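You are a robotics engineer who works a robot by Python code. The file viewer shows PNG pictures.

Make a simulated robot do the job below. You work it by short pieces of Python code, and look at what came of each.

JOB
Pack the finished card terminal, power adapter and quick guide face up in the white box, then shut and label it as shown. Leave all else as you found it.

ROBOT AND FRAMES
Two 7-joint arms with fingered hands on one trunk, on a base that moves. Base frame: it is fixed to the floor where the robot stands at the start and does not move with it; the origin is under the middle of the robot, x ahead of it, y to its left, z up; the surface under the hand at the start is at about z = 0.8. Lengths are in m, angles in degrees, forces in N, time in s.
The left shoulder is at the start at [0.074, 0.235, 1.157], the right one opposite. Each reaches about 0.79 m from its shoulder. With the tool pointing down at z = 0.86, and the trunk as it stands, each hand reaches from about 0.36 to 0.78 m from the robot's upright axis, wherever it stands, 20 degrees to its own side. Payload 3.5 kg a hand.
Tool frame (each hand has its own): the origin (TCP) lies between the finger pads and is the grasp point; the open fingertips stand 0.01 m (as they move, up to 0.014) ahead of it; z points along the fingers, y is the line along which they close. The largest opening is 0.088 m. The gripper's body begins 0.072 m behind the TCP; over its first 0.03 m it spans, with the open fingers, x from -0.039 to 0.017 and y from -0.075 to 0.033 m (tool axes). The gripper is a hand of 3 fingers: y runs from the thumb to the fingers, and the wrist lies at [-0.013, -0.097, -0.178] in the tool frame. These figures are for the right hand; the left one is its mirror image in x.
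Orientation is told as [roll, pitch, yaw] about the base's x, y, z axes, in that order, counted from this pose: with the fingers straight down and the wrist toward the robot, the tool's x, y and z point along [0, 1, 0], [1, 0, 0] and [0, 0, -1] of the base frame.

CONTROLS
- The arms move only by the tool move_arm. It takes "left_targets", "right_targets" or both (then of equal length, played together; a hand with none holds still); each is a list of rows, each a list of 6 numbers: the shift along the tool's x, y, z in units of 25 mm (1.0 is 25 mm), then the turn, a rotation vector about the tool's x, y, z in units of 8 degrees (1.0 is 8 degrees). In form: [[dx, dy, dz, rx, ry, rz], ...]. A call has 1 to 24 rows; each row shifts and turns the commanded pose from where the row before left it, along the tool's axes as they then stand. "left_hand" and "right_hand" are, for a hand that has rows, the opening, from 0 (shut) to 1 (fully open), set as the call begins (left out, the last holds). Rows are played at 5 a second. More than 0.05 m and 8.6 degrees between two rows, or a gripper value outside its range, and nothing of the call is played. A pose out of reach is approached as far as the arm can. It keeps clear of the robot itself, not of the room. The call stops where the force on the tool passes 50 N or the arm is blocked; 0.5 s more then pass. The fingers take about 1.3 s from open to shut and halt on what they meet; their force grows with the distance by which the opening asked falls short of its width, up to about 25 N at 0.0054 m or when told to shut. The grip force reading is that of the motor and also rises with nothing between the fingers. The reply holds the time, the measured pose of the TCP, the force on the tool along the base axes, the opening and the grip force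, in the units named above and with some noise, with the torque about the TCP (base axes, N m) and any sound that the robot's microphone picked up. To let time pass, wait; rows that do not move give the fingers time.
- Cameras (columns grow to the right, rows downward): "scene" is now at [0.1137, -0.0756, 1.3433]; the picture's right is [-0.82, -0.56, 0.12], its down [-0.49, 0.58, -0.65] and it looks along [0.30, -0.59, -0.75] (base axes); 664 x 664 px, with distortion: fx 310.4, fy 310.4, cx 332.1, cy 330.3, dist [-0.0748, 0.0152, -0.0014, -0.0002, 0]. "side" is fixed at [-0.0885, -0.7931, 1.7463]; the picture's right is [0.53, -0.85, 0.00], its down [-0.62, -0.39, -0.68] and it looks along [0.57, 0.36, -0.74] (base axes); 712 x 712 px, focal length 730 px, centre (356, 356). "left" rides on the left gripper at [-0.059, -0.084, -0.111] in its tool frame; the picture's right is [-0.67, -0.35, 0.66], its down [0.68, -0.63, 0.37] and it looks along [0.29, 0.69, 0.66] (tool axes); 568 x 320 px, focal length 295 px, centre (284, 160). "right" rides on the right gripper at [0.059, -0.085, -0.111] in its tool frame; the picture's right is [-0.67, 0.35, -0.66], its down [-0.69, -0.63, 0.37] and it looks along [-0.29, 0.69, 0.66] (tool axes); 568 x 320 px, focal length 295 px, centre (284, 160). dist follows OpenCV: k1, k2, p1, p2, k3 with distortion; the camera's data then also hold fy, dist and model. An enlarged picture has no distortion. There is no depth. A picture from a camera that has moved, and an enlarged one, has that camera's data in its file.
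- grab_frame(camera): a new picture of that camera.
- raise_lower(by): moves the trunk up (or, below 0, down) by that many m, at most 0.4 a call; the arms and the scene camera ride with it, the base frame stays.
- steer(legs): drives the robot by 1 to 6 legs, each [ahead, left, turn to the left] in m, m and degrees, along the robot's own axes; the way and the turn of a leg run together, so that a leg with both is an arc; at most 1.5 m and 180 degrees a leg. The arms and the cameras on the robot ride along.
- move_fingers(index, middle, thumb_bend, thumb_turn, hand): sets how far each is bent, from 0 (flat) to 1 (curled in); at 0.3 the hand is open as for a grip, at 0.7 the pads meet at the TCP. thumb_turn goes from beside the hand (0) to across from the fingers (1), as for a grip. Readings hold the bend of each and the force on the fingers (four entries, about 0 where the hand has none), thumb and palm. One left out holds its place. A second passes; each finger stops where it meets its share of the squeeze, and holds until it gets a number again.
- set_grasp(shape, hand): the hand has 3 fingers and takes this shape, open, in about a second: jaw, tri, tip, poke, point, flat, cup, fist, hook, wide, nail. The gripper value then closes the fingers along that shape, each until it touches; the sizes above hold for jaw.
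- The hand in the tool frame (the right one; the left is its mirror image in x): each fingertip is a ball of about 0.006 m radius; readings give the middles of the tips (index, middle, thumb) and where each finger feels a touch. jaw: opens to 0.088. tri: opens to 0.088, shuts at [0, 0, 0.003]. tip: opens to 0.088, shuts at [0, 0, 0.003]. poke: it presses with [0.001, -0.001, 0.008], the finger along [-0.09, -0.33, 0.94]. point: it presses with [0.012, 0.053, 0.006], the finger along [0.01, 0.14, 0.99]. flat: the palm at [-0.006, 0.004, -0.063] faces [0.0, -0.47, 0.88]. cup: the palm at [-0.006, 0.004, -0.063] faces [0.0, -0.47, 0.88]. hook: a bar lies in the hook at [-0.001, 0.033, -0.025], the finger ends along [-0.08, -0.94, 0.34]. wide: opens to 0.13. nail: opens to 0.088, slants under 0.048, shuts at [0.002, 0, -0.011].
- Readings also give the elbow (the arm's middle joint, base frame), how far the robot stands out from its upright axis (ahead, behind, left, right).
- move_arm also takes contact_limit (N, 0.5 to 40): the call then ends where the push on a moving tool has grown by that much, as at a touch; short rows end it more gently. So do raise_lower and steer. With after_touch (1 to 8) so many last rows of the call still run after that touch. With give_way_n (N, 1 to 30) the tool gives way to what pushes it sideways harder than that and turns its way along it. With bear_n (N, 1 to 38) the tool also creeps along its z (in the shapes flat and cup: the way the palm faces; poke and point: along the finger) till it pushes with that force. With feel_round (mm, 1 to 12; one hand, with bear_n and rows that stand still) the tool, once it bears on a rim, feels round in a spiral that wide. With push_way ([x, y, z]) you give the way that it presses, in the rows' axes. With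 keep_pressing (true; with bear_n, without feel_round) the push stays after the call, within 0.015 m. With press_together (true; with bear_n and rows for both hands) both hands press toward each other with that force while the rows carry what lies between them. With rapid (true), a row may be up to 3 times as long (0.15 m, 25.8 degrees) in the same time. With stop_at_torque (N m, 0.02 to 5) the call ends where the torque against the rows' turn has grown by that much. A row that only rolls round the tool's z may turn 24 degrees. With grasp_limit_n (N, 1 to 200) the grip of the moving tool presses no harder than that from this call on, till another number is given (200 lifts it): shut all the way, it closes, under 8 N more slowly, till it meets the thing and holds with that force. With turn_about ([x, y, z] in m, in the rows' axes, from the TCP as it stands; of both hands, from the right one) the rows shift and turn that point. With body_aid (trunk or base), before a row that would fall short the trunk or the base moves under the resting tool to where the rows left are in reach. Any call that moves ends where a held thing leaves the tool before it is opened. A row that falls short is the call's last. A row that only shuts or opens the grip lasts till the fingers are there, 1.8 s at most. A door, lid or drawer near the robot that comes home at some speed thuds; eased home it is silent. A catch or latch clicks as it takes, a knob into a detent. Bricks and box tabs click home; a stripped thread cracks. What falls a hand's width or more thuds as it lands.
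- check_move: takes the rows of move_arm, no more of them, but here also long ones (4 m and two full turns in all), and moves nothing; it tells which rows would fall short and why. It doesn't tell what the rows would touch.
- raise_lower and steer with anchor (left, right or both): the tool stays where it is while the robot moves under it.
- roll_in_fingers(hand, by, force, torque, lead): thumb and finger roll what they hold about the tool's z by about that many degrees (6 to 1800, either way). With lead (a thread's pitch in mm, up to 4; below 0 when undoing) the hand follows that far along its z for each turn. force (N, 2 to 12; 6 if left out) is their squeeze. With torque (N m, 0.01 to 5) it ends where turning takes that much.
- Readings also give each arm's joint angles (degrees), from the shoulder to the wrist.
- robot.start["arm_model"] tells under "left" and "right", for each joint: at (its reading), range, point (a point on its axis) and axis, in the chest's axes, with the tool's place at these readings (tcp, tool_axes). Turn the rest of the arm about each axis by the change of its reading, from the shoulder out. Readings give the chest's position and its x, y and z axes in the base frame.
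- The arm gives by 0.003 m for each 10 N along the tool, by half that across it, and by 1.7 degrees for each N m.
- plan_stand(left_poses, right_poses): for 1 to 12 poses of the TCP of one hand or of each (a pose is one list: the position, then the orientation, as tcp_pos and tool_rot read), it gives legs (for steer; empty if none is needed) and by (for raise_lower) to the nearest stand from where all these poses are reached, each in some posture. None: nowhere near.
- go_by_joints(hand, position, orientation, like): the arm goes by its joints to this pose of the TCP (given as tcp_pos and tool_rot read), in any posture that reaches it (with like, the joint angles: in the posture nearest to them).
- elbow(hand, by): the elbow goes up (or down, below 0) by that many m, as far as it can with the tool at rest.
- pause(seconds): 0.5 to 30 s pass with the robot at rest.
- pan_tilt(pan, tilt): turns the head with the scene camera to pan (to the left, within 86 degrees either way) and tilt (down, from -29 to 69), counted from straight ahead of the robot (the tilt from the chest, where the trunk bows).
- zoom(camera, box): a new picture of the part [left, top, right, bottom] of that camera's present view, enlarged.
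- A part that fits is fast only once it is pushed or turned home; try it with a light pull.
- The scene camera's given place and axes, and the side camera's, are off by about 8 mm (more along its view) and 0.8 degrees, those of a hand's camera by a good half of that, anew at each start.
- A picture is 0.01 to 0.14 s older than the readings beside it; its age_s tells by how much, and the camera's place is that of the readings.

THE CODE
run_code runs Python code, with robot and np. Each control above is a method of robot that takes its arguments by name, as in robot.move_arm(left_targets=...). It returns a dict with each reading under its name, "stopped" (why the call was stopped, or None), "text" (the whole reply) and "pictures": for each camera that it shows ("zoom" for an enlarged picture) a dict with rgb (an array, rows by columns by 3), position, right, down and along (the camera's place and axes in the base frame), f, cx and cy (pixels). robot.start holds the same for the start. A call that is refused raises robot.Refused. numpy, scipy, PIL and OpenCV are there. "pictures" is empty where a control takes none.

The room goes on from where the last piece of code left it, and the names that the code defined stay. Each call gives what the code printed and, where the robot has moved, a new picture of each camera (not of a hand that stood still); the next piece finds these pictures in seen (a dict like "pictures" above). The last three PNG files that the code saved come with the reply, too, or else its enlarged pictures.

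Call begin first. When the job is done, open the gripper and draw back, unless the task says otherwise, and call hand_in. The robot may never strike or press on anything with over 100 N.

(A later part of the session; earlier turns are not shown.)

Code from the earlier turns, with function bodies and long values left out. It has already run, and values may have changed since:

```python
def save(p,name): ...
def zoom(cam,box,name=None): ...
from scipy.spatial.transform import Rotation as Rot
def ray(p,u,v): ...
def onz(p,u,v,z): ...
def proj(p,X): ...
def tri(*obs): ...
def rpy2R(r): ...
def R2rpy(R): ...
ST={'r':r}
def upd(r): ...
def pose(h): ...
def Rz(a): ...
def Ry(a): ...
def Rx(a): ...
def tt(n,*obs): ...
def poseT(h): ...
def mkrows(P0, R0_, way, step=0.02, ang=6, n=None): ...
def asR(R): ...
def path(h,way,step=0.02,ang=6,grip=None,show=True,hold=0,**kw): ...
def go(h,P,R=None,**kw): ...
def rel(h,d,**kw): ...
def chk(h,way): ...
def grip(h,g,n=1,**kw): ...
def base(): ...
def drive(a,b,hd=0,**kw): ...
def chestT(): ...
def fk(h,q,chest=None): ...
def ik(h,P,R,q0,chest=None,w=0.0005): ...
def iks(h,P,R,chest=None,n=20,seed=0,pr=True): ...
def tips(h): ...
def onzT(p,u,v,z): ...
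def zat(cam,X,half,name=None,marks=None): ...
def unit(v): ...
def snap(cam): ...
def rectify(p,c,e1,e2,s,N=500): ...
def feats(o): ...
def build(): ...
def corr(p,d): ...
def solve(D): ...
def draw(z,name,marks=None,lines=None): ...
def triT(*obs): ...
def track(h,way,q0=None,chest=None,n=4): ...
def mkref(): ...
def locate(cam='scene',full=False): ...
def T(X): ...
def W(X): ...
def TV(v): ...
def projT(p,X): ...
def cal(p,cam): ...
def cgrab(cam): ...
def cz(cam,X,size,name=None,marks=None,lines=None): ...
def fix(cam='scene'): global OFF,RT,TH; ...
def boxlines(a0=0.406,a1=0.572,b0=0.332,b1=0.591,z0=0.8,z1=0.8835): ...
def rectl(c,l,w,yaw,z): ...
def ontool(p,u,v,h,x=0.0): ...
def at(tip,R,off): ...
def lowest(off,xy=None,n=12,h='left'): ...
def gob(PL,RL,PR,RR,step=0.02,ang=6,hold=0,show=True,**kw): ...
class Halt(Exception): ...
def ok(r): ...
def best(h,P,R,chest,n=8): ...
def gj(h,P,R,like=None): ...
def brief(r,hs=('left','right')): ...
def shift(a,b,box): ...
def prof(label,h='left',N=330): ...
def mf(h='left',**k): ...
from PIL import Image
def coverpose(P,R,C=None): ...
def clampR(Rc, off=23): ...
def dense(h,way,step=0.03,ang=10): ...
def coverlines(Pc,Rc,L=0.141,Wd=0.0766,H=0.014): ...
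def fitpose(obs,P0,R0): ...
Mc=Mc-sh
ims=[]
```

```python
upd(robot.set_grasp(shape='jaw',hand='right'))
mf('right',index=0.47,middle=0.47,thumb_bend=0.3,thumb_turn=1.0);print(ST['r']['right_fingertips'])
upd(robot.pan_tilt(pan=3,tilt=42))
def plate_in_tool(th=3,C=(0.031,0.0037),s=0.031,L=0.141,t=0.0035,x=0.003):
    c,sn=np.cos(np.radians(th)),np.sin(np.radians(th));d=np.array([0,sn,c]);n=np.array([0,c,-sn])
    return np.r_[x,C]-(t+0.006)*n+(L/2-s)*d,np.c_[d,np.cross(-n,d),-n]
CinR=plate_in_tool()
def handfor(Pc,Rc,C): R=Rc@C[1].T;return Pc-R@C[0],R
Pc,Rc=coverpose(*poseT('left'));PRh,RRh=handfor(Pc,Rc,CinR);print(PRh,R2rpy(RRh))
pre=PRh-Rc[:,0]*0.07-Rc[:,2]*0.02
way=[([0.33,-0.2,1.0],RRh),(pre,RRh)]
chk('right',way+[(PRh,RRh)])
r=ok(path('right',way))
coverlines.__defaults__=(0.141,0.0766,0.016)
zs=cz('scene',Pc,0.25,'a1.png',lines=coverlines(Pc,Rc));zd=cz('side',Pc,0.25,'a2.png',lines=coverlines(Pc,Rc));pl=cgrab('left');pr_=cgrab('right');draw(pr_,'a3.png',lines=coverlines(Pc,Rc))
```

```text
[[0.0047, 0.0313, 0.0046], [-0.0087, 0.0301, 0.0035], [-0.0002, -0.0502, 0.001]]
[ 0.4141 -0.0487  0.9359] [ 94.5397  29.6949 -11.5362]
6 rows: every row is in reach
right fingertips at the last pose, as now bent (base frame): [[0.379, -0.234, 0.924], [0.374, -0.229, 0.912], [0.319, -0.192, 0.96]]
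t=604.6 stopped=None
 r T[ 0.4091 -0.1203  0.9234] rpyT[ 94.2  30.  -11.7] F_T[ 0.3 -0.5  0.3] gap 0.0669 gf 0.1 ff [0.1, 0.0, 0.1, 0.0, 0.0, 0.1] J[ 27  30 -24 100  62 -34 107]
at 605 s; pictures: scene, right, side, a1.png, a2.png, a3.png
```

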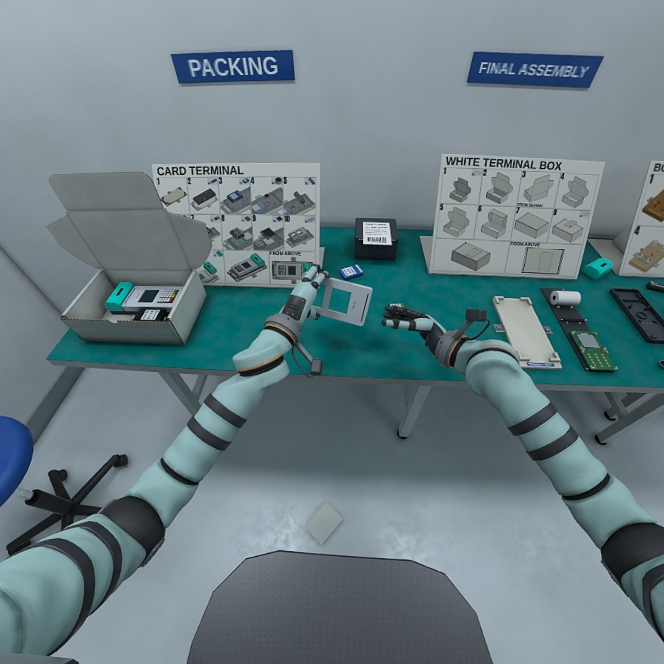

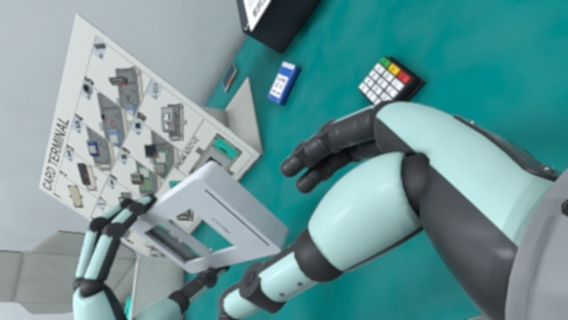

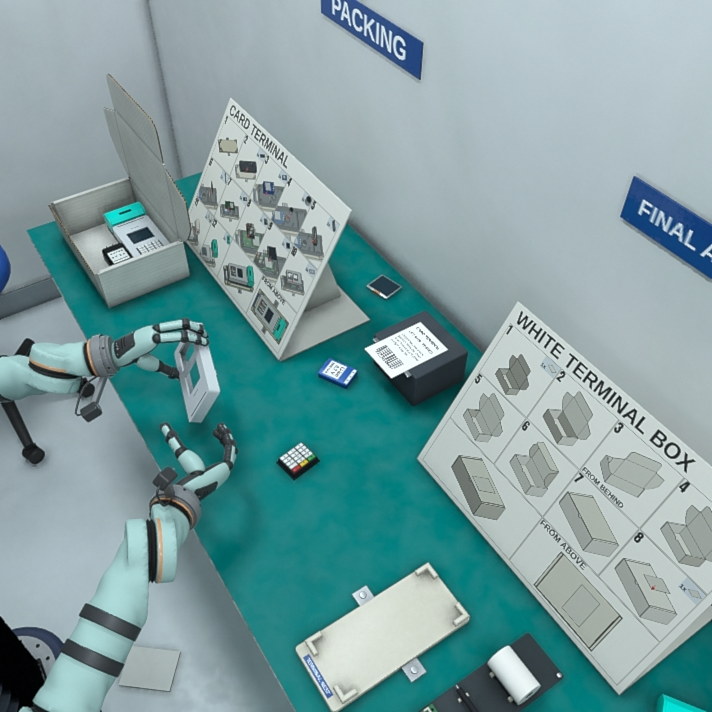

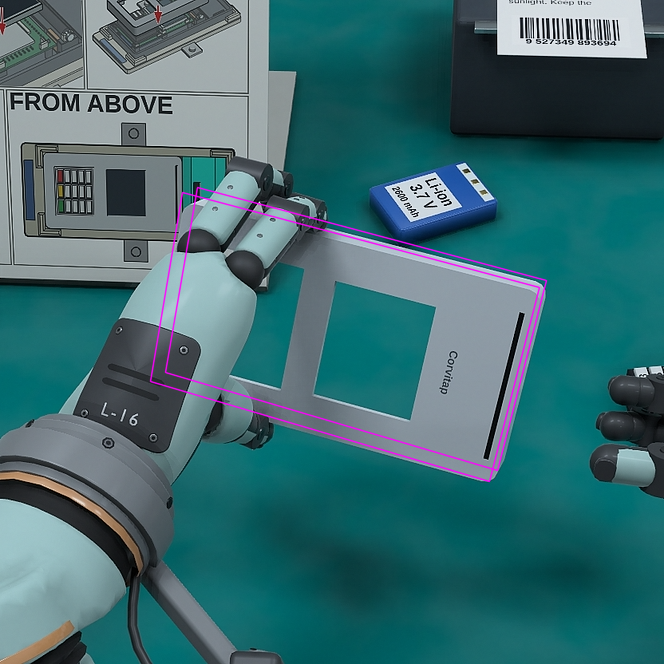

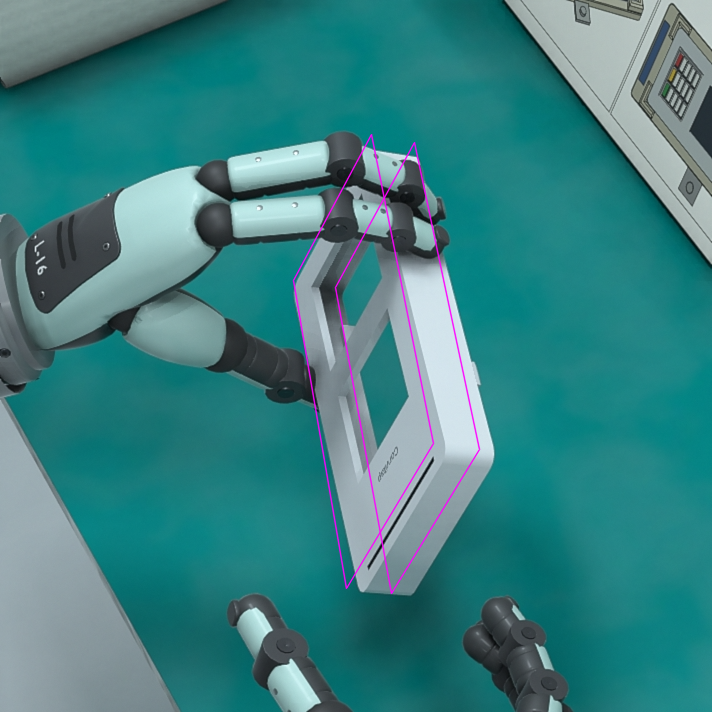

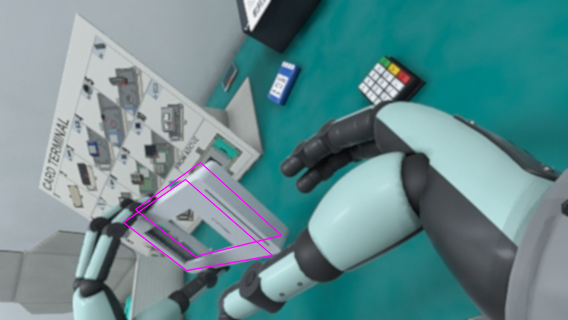

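```python
obs=[(zs,Mc[i],u) for i,u in enumerate([(313,395),(336,281),(436,307),(411,421),(487,459),(522,313)])]
obs+=[(zd,Mc[i],u) for i,u in [(2,(409,397)),(3,(367,474)),(4,(369,568)),(5,(433,459))]]
obs+=[(pr_,Mc[i],u) for i,u in [(4,(266,245)),(5,(205,191))]]
Pc1,Rc1=fitpose(obs,Pc,Rc);print(Pc1-Pc,np.degrees(Rot.from_matrix(Rc.T@Rc1).as_rotvec()))
P,R=poseT('left');CinL=(R.T@(Pc1-P),R.T@Rc1)
draw(zs,'a1.png',marks=tips('right'),lines=coverlines(Pc1,Rc1));draw(zd,'a2.png',marks=tips('right'),lines=coverlines(Pc1,Rc1));draw(pr_,'a3.png',marks=tips('right'),lines=coverlines(Pc1,Rc1))
```

```text
res mm [ 0.5 -1.3 -0.9 -0.7 -1.   0.1 -1.1 -0.2 -0.7  0.3 -0.1  1.4  1.  -0.2 -1.5  3.1 -0.5  0.6 -0.7  1.  -0.2 -1.5 -1.4 -1.6]
[ 0.0045 -0.0019 -0.006 ] [-0.5135  1.3929 -0.6951]
at 605 s; pictures: a1.png, a2.png, a3.png
```

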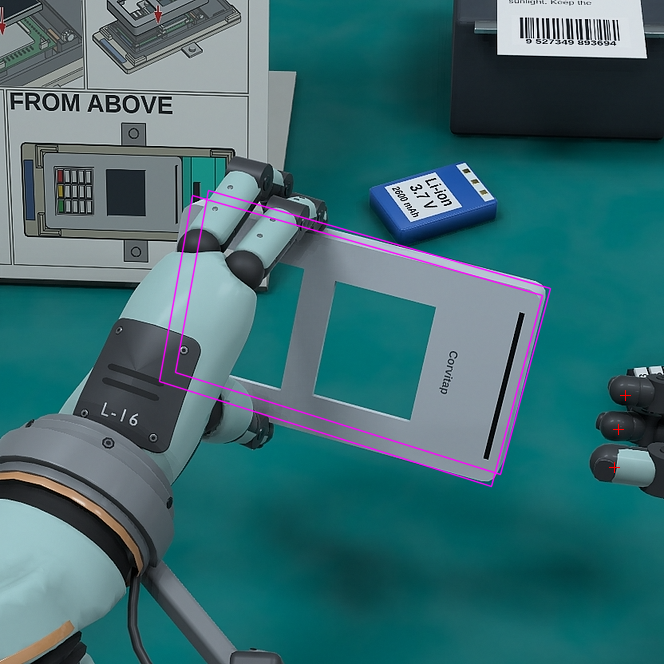

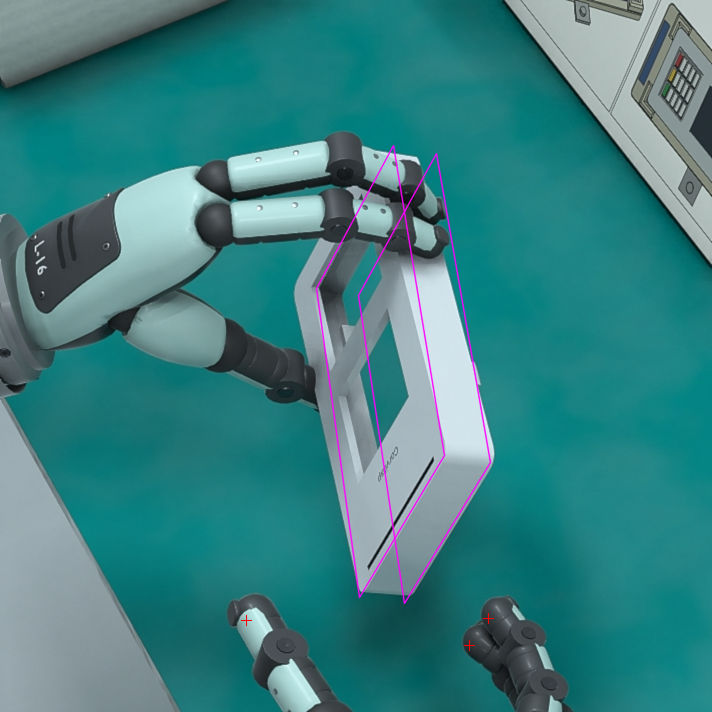

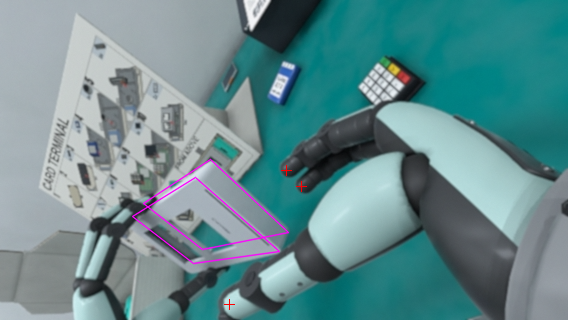

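```python
os_=np.array([5,3]);od=np.array([-9,8])
obs=[(zs,Mc[i],np.array(u)+os_) for i,u in enumerate([(313,395),(336,281),(436,307),(411,421),(487,459),(522,313)])]
obs+=[(zd,Mc[i],np.array(u)+od) for i,u in [(2,(409,397)),(3,(367,474)),(4,(369,568)),(5,(433,459))]]
obs+=[(zd,np.array([0.0705,0.0383,0]),np.array([292,281])+od)]*2
obs+=[(pr_,Mc[i],np.array(u)+[-3,3]) for i,u in [(4,(266,245)),(5,(205,191))]]
Pc1,Rc1=fitpose(obs,Pc,Rc);print(Pc1-Pc,np.degrees(Rot.from_matrix(Rc.T@Rc1).as_rotvec()))
P,R=poseT('left');CinL=(R.T@(Pc1-P),R.T@Rc1);Pc,Rc=Pc1,Rc1
PRh,RRh=handfor(Pc,Rc,CinR);print(PRh,R2rpy(RRh))
r=ok(path('right',[(PRh-Rc[:,0]*0.06-Rc[:,2]*0.022,RRh),(PRh-Rc[:,2]*0.022,RRh)],step=0.01))
zs=cz('scene',Pc,0.25,'a1.png',marks=tips('right'),lines=coverlines(Pc,Rc));zd=cz('side',Pc,0.25,'a2.png',marks=tips('right'),lines=coverlines(Pc,Rc))
```

```text
res mm [-0.3 -0.5 -1.5 -0.5 -0.5  0.  -0.9  0.2  0.3  0.3  1.1  1.  -0.8 -1.6 -3.4  1.8 -0.5 -0.3 -0.4  0.1  0.7 -0.2  0.7 -0.2  2.1 -1.1 -0.6 -2.6]
[-0.0028 -0.0038 -0.0013] [-0.3002 -2.1413 -0.7212]
[ 0.4123 -0.0534  0.9332] [96.4285 29.1542 -9.126 ]
t=606.4 stopped=None
 r T[ 0.431  -0.0568  0.922 ] rpyT[96.3 28.8 -9.1] F_T[ 0.1  0.5 -0.1] gap 0.0668 gf 0.0 ff [0.0, 0.0, 0.0, 0.0, 0.1, 0.0] J[ 33  20 -27  91  59 -31 104]
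at 606 s; pictures: scene, right, side, a1.png, a2.png
```

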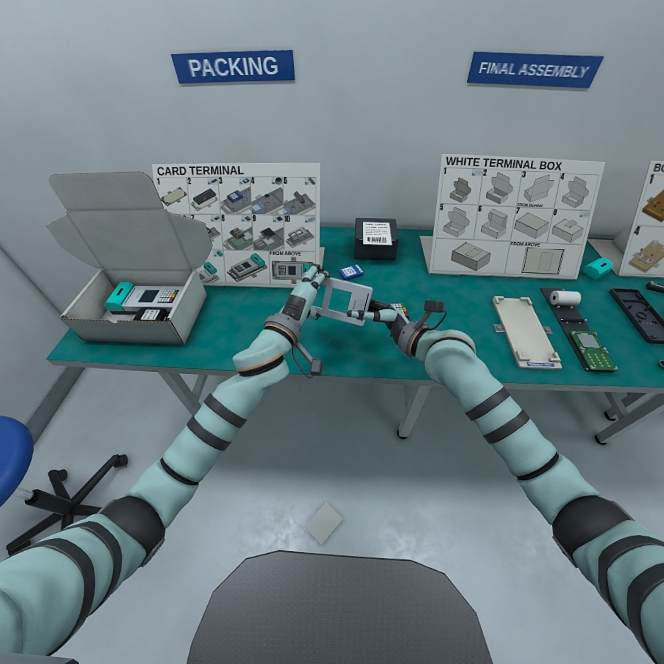

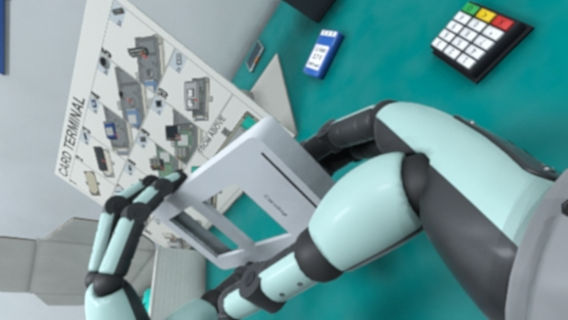

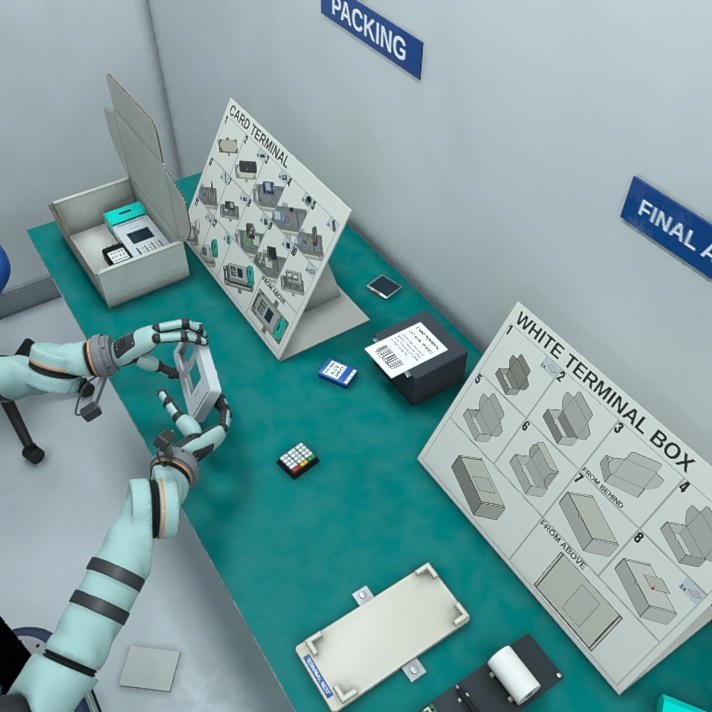

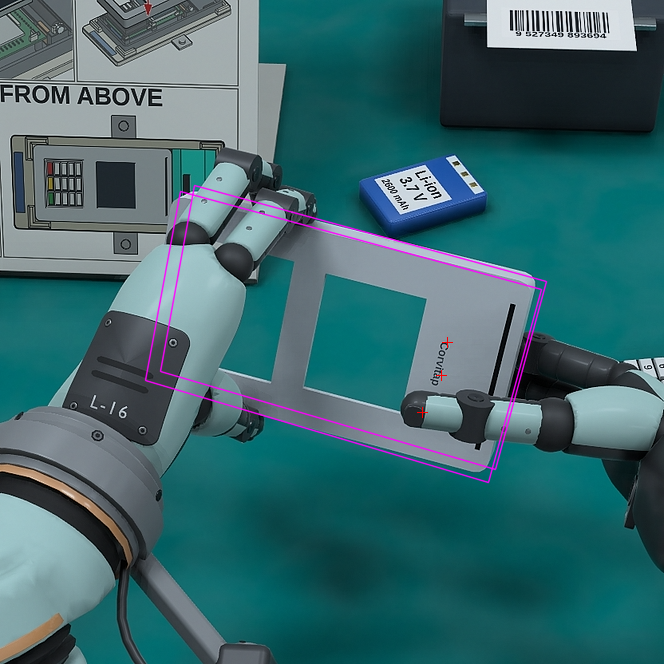

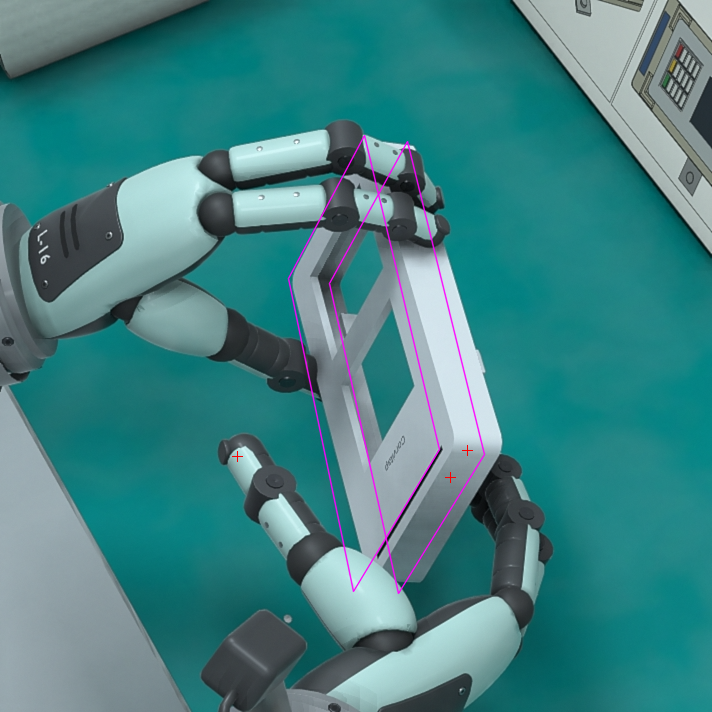

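```python
for k in (0.012,0.008,0.005,0.002):
    r=ok(go('right',PRh-Rc[:,2]*k,RRh,step=0.004,hold=1,show=False))
    print(k,r['right_finger forces'],[l for l in r['text'].split('\n') if 'touch' in l],r['left_fingertips'])
    if max(r['right_finger forces'][:2])>0.35: break
zs=cz('scene',Pc,0.25,'a1.png',marks=tips('right'));zd=cz('side',poseT('right')[0],0.18,'a2.png',marks=tips('right'))
```

```text
0.012 [0.0, 0.1, 0.0, 0.0, 0.1, 0.1] ['left_touch: [[-0.0051, 0.0292, 0.0024], [0.0091, 0.0301, 0.003], [0.0002, -0.0454, -0.0069]]'] [[-0.0046, 0.0332, 0.0024], [0.009, 0.0336, 0.0028], [0.0005, -0.0532, -0.0005]]
0.008 [0.0, 0.0, 0.0, 0.0, 0.0, 0.0] ['left_touch: [[-0.0049, 0.0304, 0.0033], [0.0085, 0.031, 0.0029], [-0.0001, -0.0449, -0.0069]]'] [[-0.0046, 0.0332, 0.0024], [0.009, 0.0336, 0.0028], [0.0004, -0.0527, -0.0005]]
0.005 [0.2, 0.0, 0.1, 0.0, 0.1, 0.0] ['left_touch: [[-0.0051, 0.0297, 0.0032], [0.0085, 0.0304, 0.0037], [-0.0014, -0.0465, -0.007]]'] [[-0.0046, 0.0332, 0.0024], [0.009, 0.0336, 0.0028], [0.0004, -0.0527, -0.0005]]
0.002 [0.4, 0.1, 0.1, 0.1, 0.0, 0.0] ['left_touch: [[-0.005, 0.0303, 0.0034], [0.0085, 0.03, 0.0026], [-0.0007, -0.0462, -0.0069]]', 'right_touch: [[0.0066, 0.0313, -0.0232], -, -]'] [[-0.0046, 0.0332, 0.0024], [0.009, 0.0336, 0.0028], [0.0004, -0.0527, -0.0005]]
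at 610 s; pictures: scene, right, side, a1.png, a2.png
```

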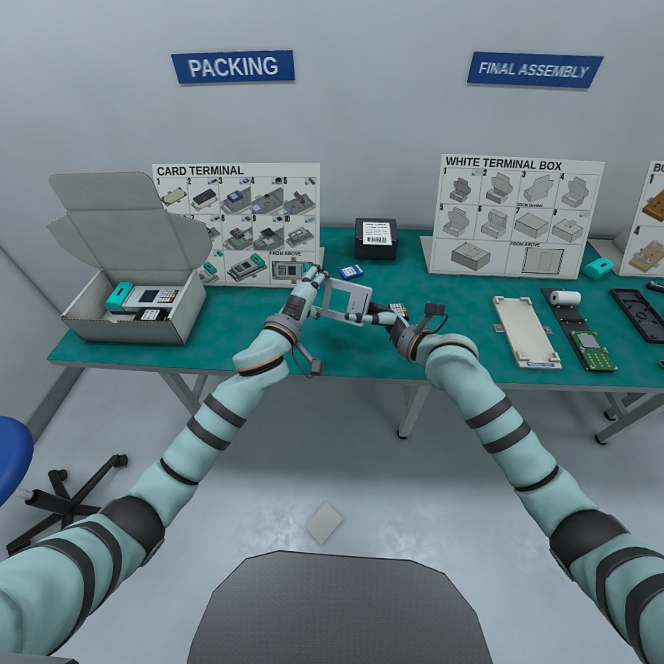

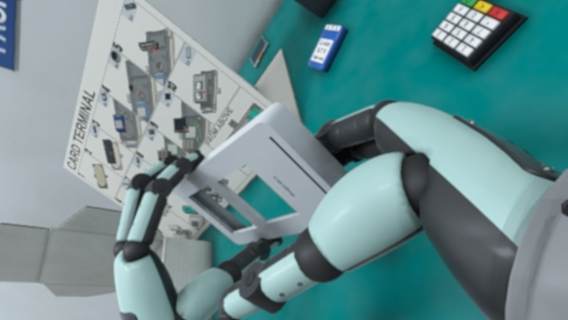

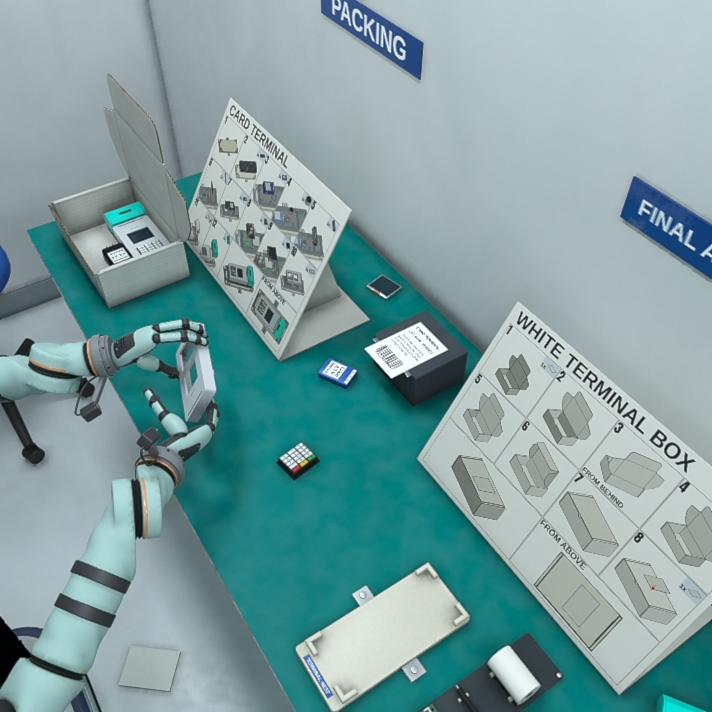

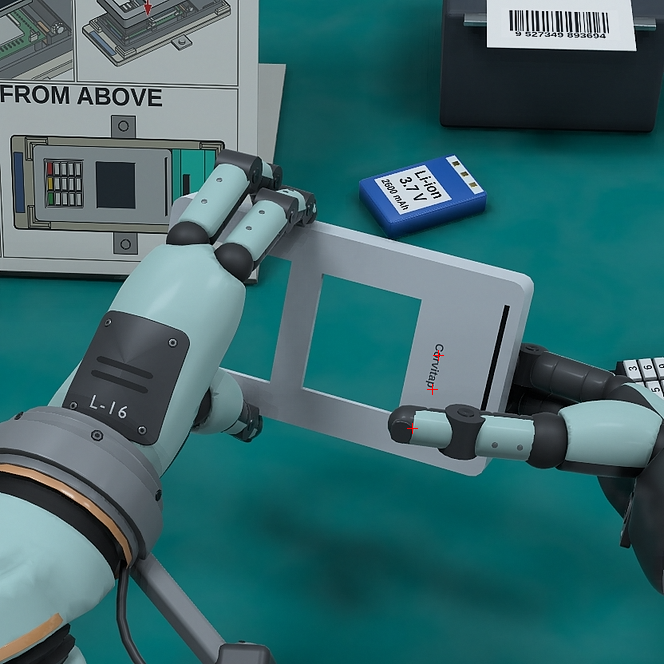

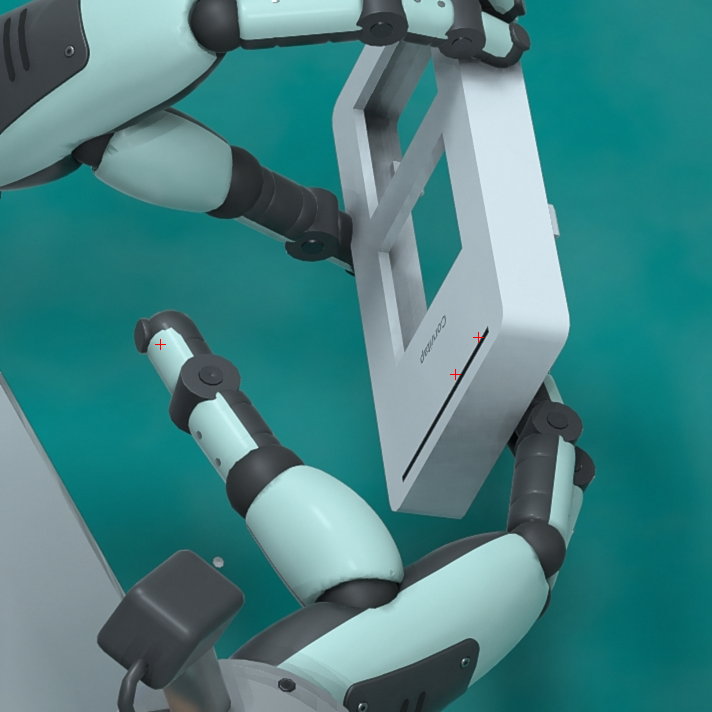

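```python
def touch(h):
    r=ST['r'];print(' ',h,'ff',r[h+'_finger forces'],'bend',r[h+'_bend'],'tips',r[h+'_fingertips'],[l for l in r['text'].split('\n') if l.startswith(h+'_touch')])
P,R=poseT('right');piv=P+R@[0.0066,0.0313,-0.0232];R2=R@Rx(5);P2=piv-R2@[0.0066,0.032,-0.0265]
r=ok(go('right',P2,R2,step=0.002,ang=1.5,hold=1,grasp_limit_n=20));touch('right')
r=ok(mf('right',thumb_bend=0.72));touch('right')
zd=cz('side',poseT('right')[0],0.18,'a1.png')
r=ok(mf('right',thumb_bend=0.95));touch('right');touch('left');brief(r)
zs=cz('scene',Pc,0.25,'a3.png',marks=tips('right'));zd=cz('side',poseT('right')[0],0.18,'a2.png')
```

```text
t=611.0 stopped=None
 r T[ 0.4116 -0.0529  0.934 ] rpyT[99.2 28.5 -3.5] F_T[ 0.4 -0.4 -0.9] gap 0.0670 gf 0.2 ff [0.3, 0.1, 0.0, 0.1, 0.0, 0.1] J[ 34  24 -30  93  68 -28 100]
  right ff [0.3, 0.1, 0.0, 0.1, 0.0, 0.1] bend [0.47, 0.47, 0.34, 0.97] tips [[0.0048, 0.0322, 0.0022], [-0.0087, 0.0301, 0.0035], [0.0006, -0.0502, 0.001]] []
  right ff [0.3, 0.0, 0.0, 0.0, 0.1, 0.1] bend [0.46, 0.47, 0.72, 1.0] tips [[0.0037, 0.0332, 0.0035], [-0.0087, 0.0301, 0.0035], [0.0, -0.0037, 0.0009]] []
  right ff [17.4, 0.4, 0.0, 0.0, 19.1, 0.0] bend [0.43, 0.47, 0.92, 0.68] tips [[0.0058, 0.0351, 0.003], [-0.0091, 0.0323, 0.0028], [0.0138, 0.0172, -0.0124]] ['right_touch: [[0.0077, 0.0335, -0.0318], [-0.0094, 0.0265, 0.0038], [0.0126, 0.0209, -0.0123]]']
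  left ff [9.2, 4.8, 0.1, 0.0, 11.5, 0.0] bend [0.44, 0.44, 0.24, 0.97] tips [[-0.0051, 0.0342, 0.0028], [0.0094, 0.0339, 0.0047], [-0.0021, -0.0518, 0.0006]] ['left_touch: [[-0.0043, 0.031, 0.003], [0.0086, 0.0305, 0.0026], [-0.0007, -0.0444, -0.0074]]']
t=614.9 stopped=None
 l T[0.4622 0.0087 0.9324] rpyT[ -0.4 -59.7 -19.1] F_T[ 3.  -2.7  1.4] gap 0.0723 gf 10.6 ff [9.2, 4.8, 0.1, 0.0, 11.5, 0.0] J[ 27  14 -22  96 -26 -19  54]
 r T[ 0.4103 -0.0508  0.9346] rpyT[99.1 28.3 -3.1] F_T[-3.9  2.  -0.6] gap 0.0104 gf 18.5 ff [17.4, 0.4, 0.0, 0.0, 19.1, 0.0] J[ 34  25 -30  93  68 -28  99]
at 615 s; pictures: scene, right, side, a1.png, a3.png, a2.png
```

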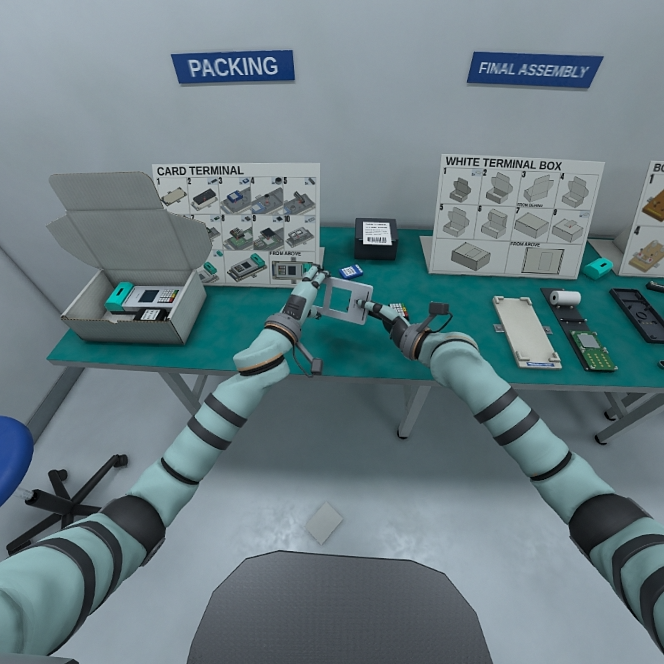

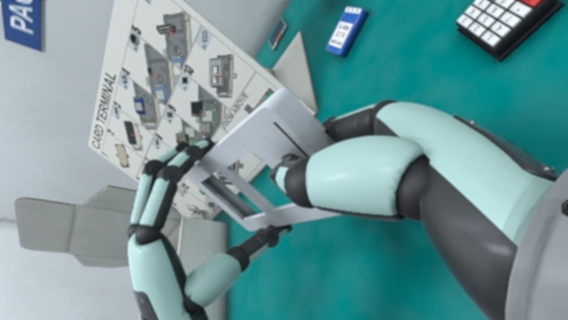

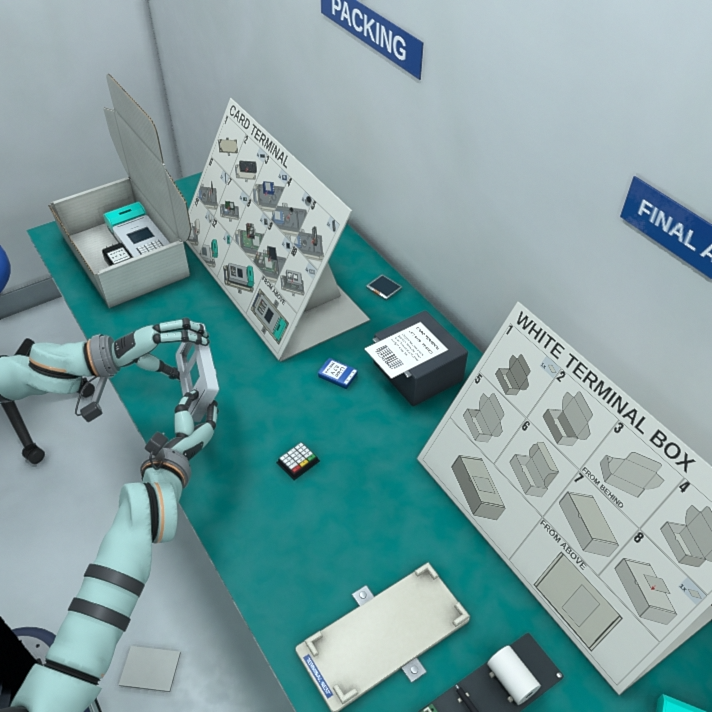

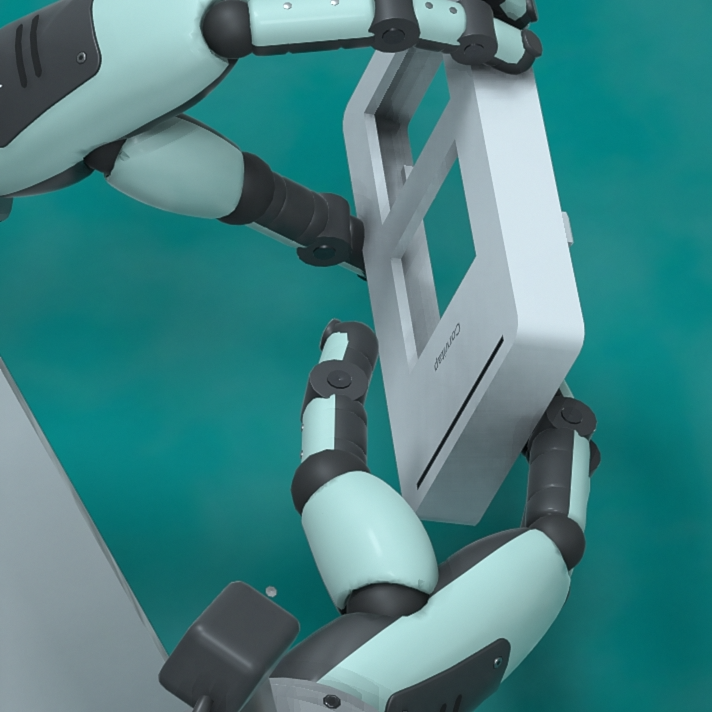

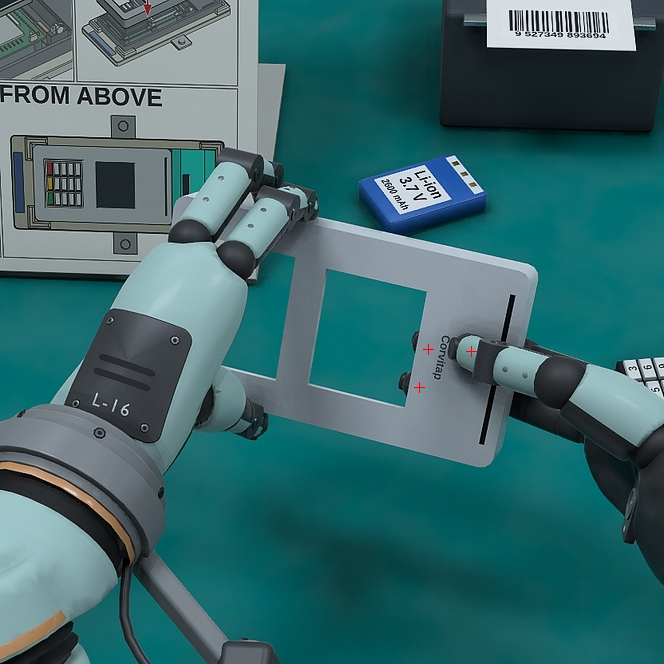

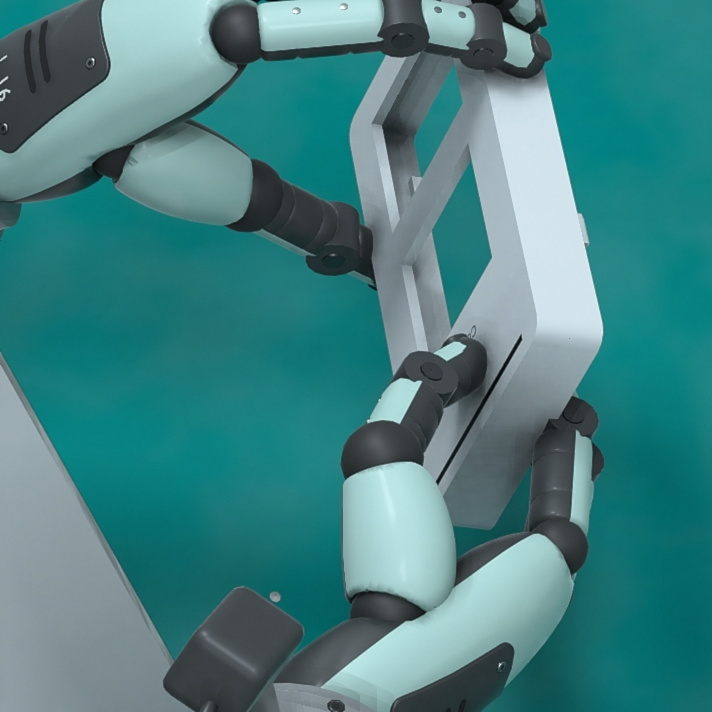

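```python
r=ok(mf('right',thumb_bend=0.6,thumb_turn=1.0));touch('right');touch('left')
P,R=poseT('right');piv=P+R@[0.0077,0.0315,-0.031];R2=R@Rx(-9);P2=piv-R2@[0.0077,0.0255,-0.031]
r=ok(go('right',P2+R2@[0,0.002,0],R2,step=0.002,ang=1.5,hold=1));touch('right')
r=ok(mf('right',index=0.57,middle=0.57));touch('right')
zs=cz('scene',Pc,0.25,'a3.png',marks=tips('right'));zd=cz('side',poseT('right')[0],0.18,'a2.png')
```

```text
right ff [0.2, 0.0, 0.1, 0.0, 0.0, 0.0] bend [0.43, 0.47, 0.57, 0.84] tips [[0.0072, 0.0367, 0.0032], [-0.0096, 0.0311, 0.0034], [0.0223, -0.0237, 0.0019]] []
  left ff [8.0, 4.4, 0.1, 0.0, 12.5, 0.0] bend [0.45, 0.44, 0.18, 0.97] tips [[-0.0051, 0.0342, 0.0028], [0.0094, 0.0339, 0.0047], [-0.0001, -0.0525, -0.0002]] ['left_touch: [[-0.0047, 0.0313, 0.0034], [0.0095, 0.0298, 0.0043], [-0.0008, -0.0456, -0.0065]]']
t=618.9 stopped=None
 r T[ 0.4238 -0.0512  0.9299] rpyT[ 93.9  29.6 -13.9] F_T[-0.7 -0.1 -0.4] gap 0.0438 gf 0.0 ff [0.0, 0.0, 0.0, 0.1, 0.0, 0.0] J[ 30  15 -22  96  47 -40 114]
  right ff [0.0, 0.0, 0.0, 0.1, 0.0, 0.0] bend [0.43, 0.47, 0.56, 0.8] tips [[0.0072, 0.0367, 0.0032], [-0.0096, 0.0311, 0.0034], [0.0272, -0.0186, 0.0007]] []
  right ff [0.2, 0.1, 0.1, 0.1, 0.0, 0.1] bend [0.56, 0.56, 0.61, 0.8] tips [[0.0044, 0.0212, 0.0035], [-0.0097, 0.0207, 0.003], [0.0272, -0.0186, 0.0007]] []
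at 621 s; pictures: scene, right, side, a3.png, a2.png
```

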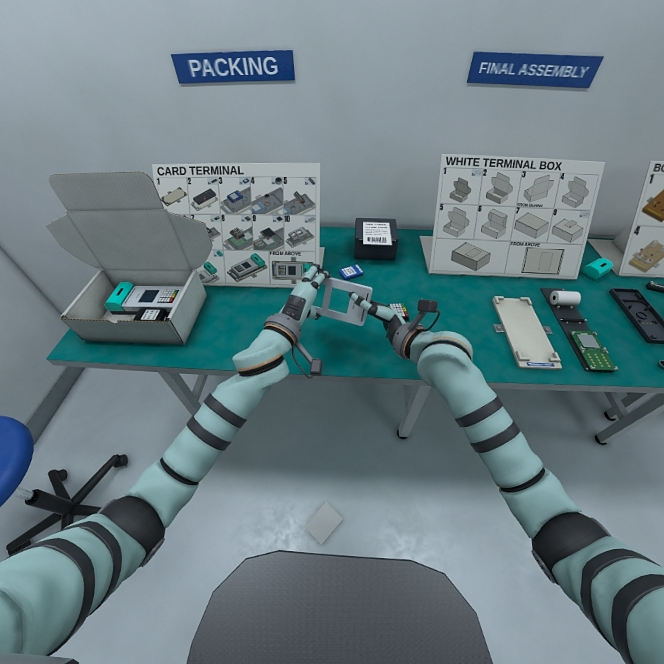

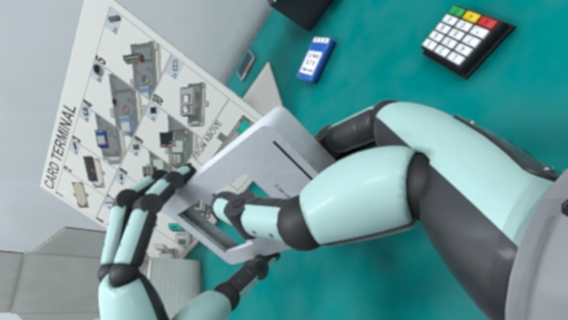

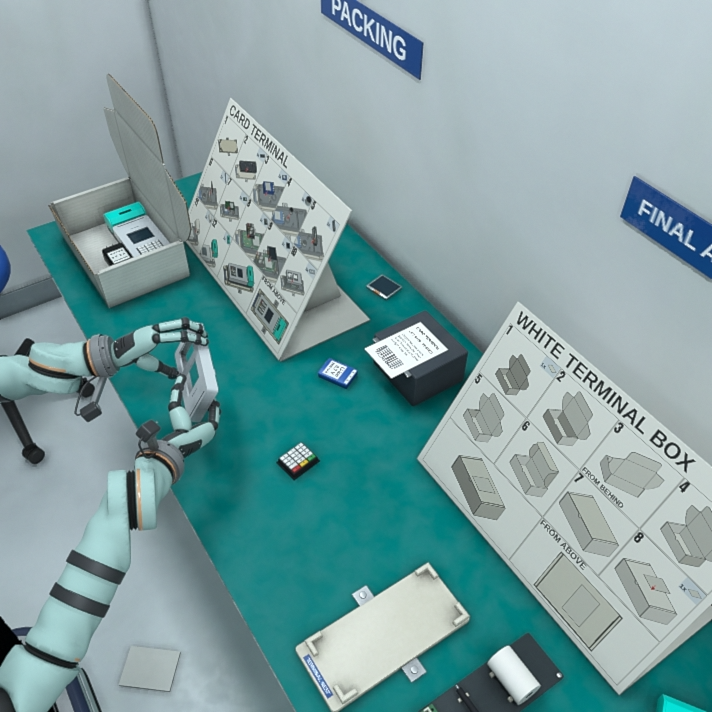

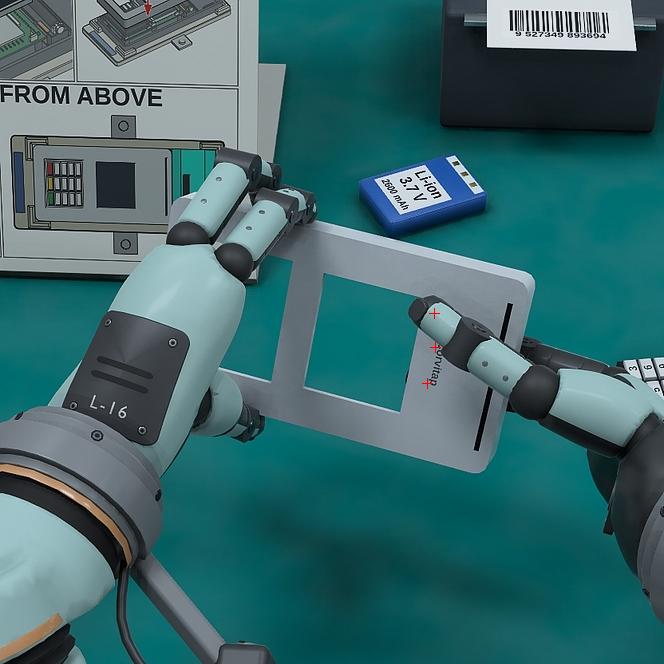

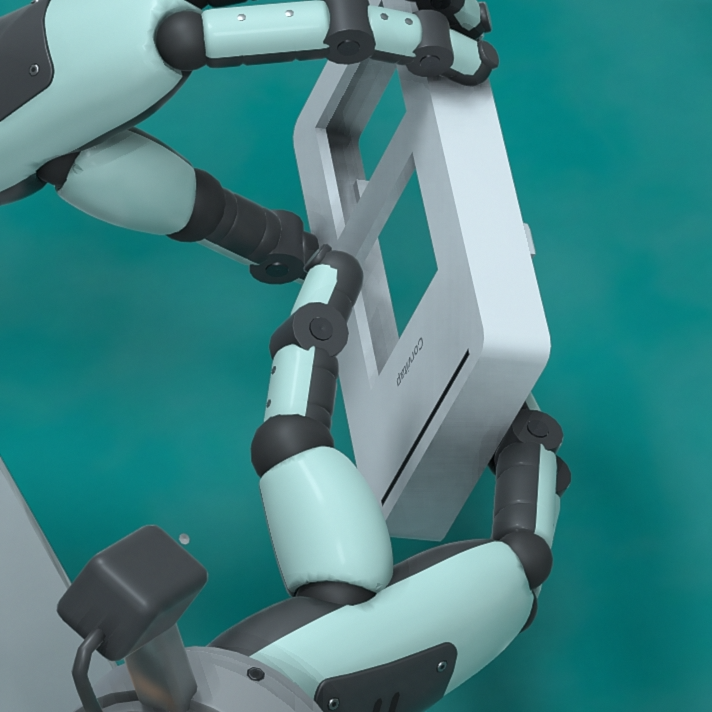

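```python
r=ok(mf('right',thumb_bend=0.6,thumb_turn=1.0));touch('right')
r=ok(mf('right',thumb_bend=0.65,thumb_turn=1.0));touch('right')
r=ok(mf('right',thumb_bend=0.72));touch('right')
```

```text
right ff [0.2, 0.1, 0.1, 0.1, 0.0, 0.0] bend [0.56, 0.56, 0.6, 1.0] tips [[0.0044, 0.0212, 0.0035], [-0.0097, 0.0207, 0.003], [0.0002, -0.0184, 0.0032]] []
  right ff [0.2, 0.0, 0.0, 0.0, 0.0, 0.0] bend [0.56, 0.56, 0.66, 1.0] tips [[0.0044, 0.0212, 0.0035], [-0.0097, 0.0207, 0.003], [0.0, -0.0131, 0.0028]] []
  right ff [0.2, 0.1, 0.1, 0.1, 0.1, 0.1] bend [0.56, 0.56, 0.72, 1.0] tips [[0.0044, 0.0212, 0.0035], [-0.0097, 0.0207, 0.003], [0.0008, -0.0042, 0.0006]] []
at 626 s; pictures: scene, right, side
```

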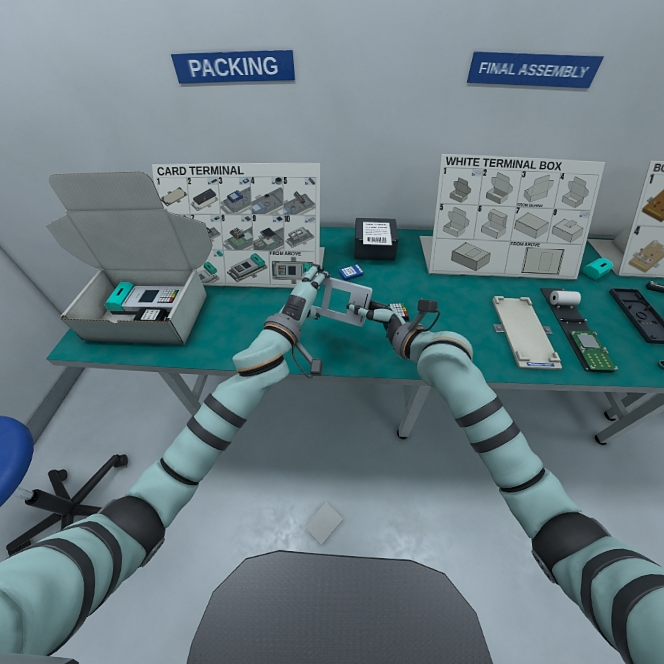

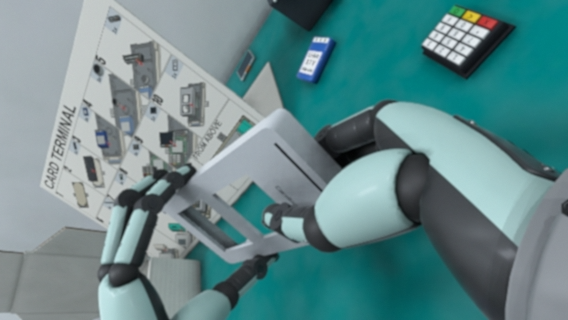

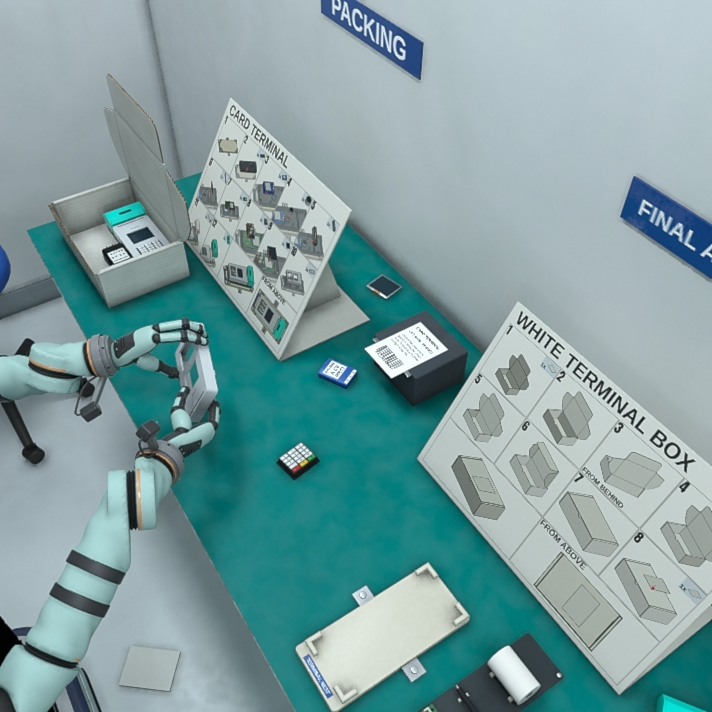

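```python
for t in (0.77,0.80,0.82,0.84,0.86):
    r=ok(mf('right',thumb_bend=t,thumb_turn=1.0));print(t,end='');touch('right')
    if r['right_finger forces'][4]>11 or r['right_fingertips'][2][0]>0.0075: break
brief(r)
zs=cz('scene',Pc,0.25,'a3.png',marks=tips('right'));zd=cz('side',poseT('right')[0],0.18,'a2.png')
```

```text
0.77  right ff [2.4, 0.0, 0.0, 0.0, 2.9, 0.0] bend [0.55, 0.56, 0.76, 1.0] tips [[0.0037, 0.022, 0.0033], [-0.0097, 0.0207, 0.003], [0.0023, 0.004, -0.0009]] ['right_touch: [[0.007, 0.0258, -0.0254], -, [0.0024, 0.0101, -0.0008]]']
0.8  right ff [6.6, 0.2, 0.0, 0.0, 8.1, 0.1] bend [0.54, 0.56, 0.77, 1.0] tips [[0.0069, 0.0246, 0.0026], [-0.0097, 0.0207, 0.003], [0.0038, 0.0092, -0.0066]] ['right_touch: [[0.0091, 0.0312, -0.0299], -, [0.004, 0.0135, -0.0062]]']
0.82  right ff [3.7, 0.0, 0.0, 0.0, 5.0, 0.0] bend [0.55, 0.56, 0.79, 1.0] tips [[0.007, 0.023, 0.0023], [-0.0097, 0.0207, 0.003], [0.0026, 0.008, -0.0034]] ['right_touch: [[0.0078, 0.0301, -0.026], -, [0.0032, 0.0118, -0.0031]]']
0.84  right ff [5.6, 0.3, 0.0, 0.1, 7.1, 0.0] bend [0.54, 0.56, 0.77, 1.0] tips [[0.0079, 0.0238, 0.0018], [-0.0097, 0.0207, 0.003], [0.0041, 0.0085, -0.0046]] ['right_touch: [[0.0091, 0.03, -0.0271], -, [0.0039, 0.0138, -0.0052]]']
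0.86  right ff [6.4, 0.3, 0.0, 0.1, 8.5, 0.0] bend [0.54, 0.56, 0.78, 1.0] tips [[0.0079, 0.0238, 0.0018], [-0.0097, 0.0207, 0.003], [0.0041, 0.0085, -0.0046]] ['right_touch: [[0.0091, 0.031, -0.0256], [-0.0091, 0.0161, 0.0026], [0.0045, 0.0126, -0.005]]']
t=634.4 stopped=None
 l T[0.4609 0.0101 0.932 ] rpyT[ -0.2 -59.9 -19.4] F_T[ 2.8 -1.9  0.2] gap 0.0719 gf 10.0 ff [8.2, 4.7, 0.0, 0.0, 11.5, 0.1] J[ 27  14 -22  96 -27 -19  54]
 r T[ 0.4235 -0.0505  0.9291] rpyT[ 94.1  29.7 -13.6] F_T[-2.1  2.8  0.1] gap 0.0021 gf 7.8 ff [6.4, 0.3, 0.0, 0.1, 8.5, 0.0] J[ 30  15 -22  96  47 -40 113]
at 634 s; pictures: scene, right, side, a3.png, a2.png
```

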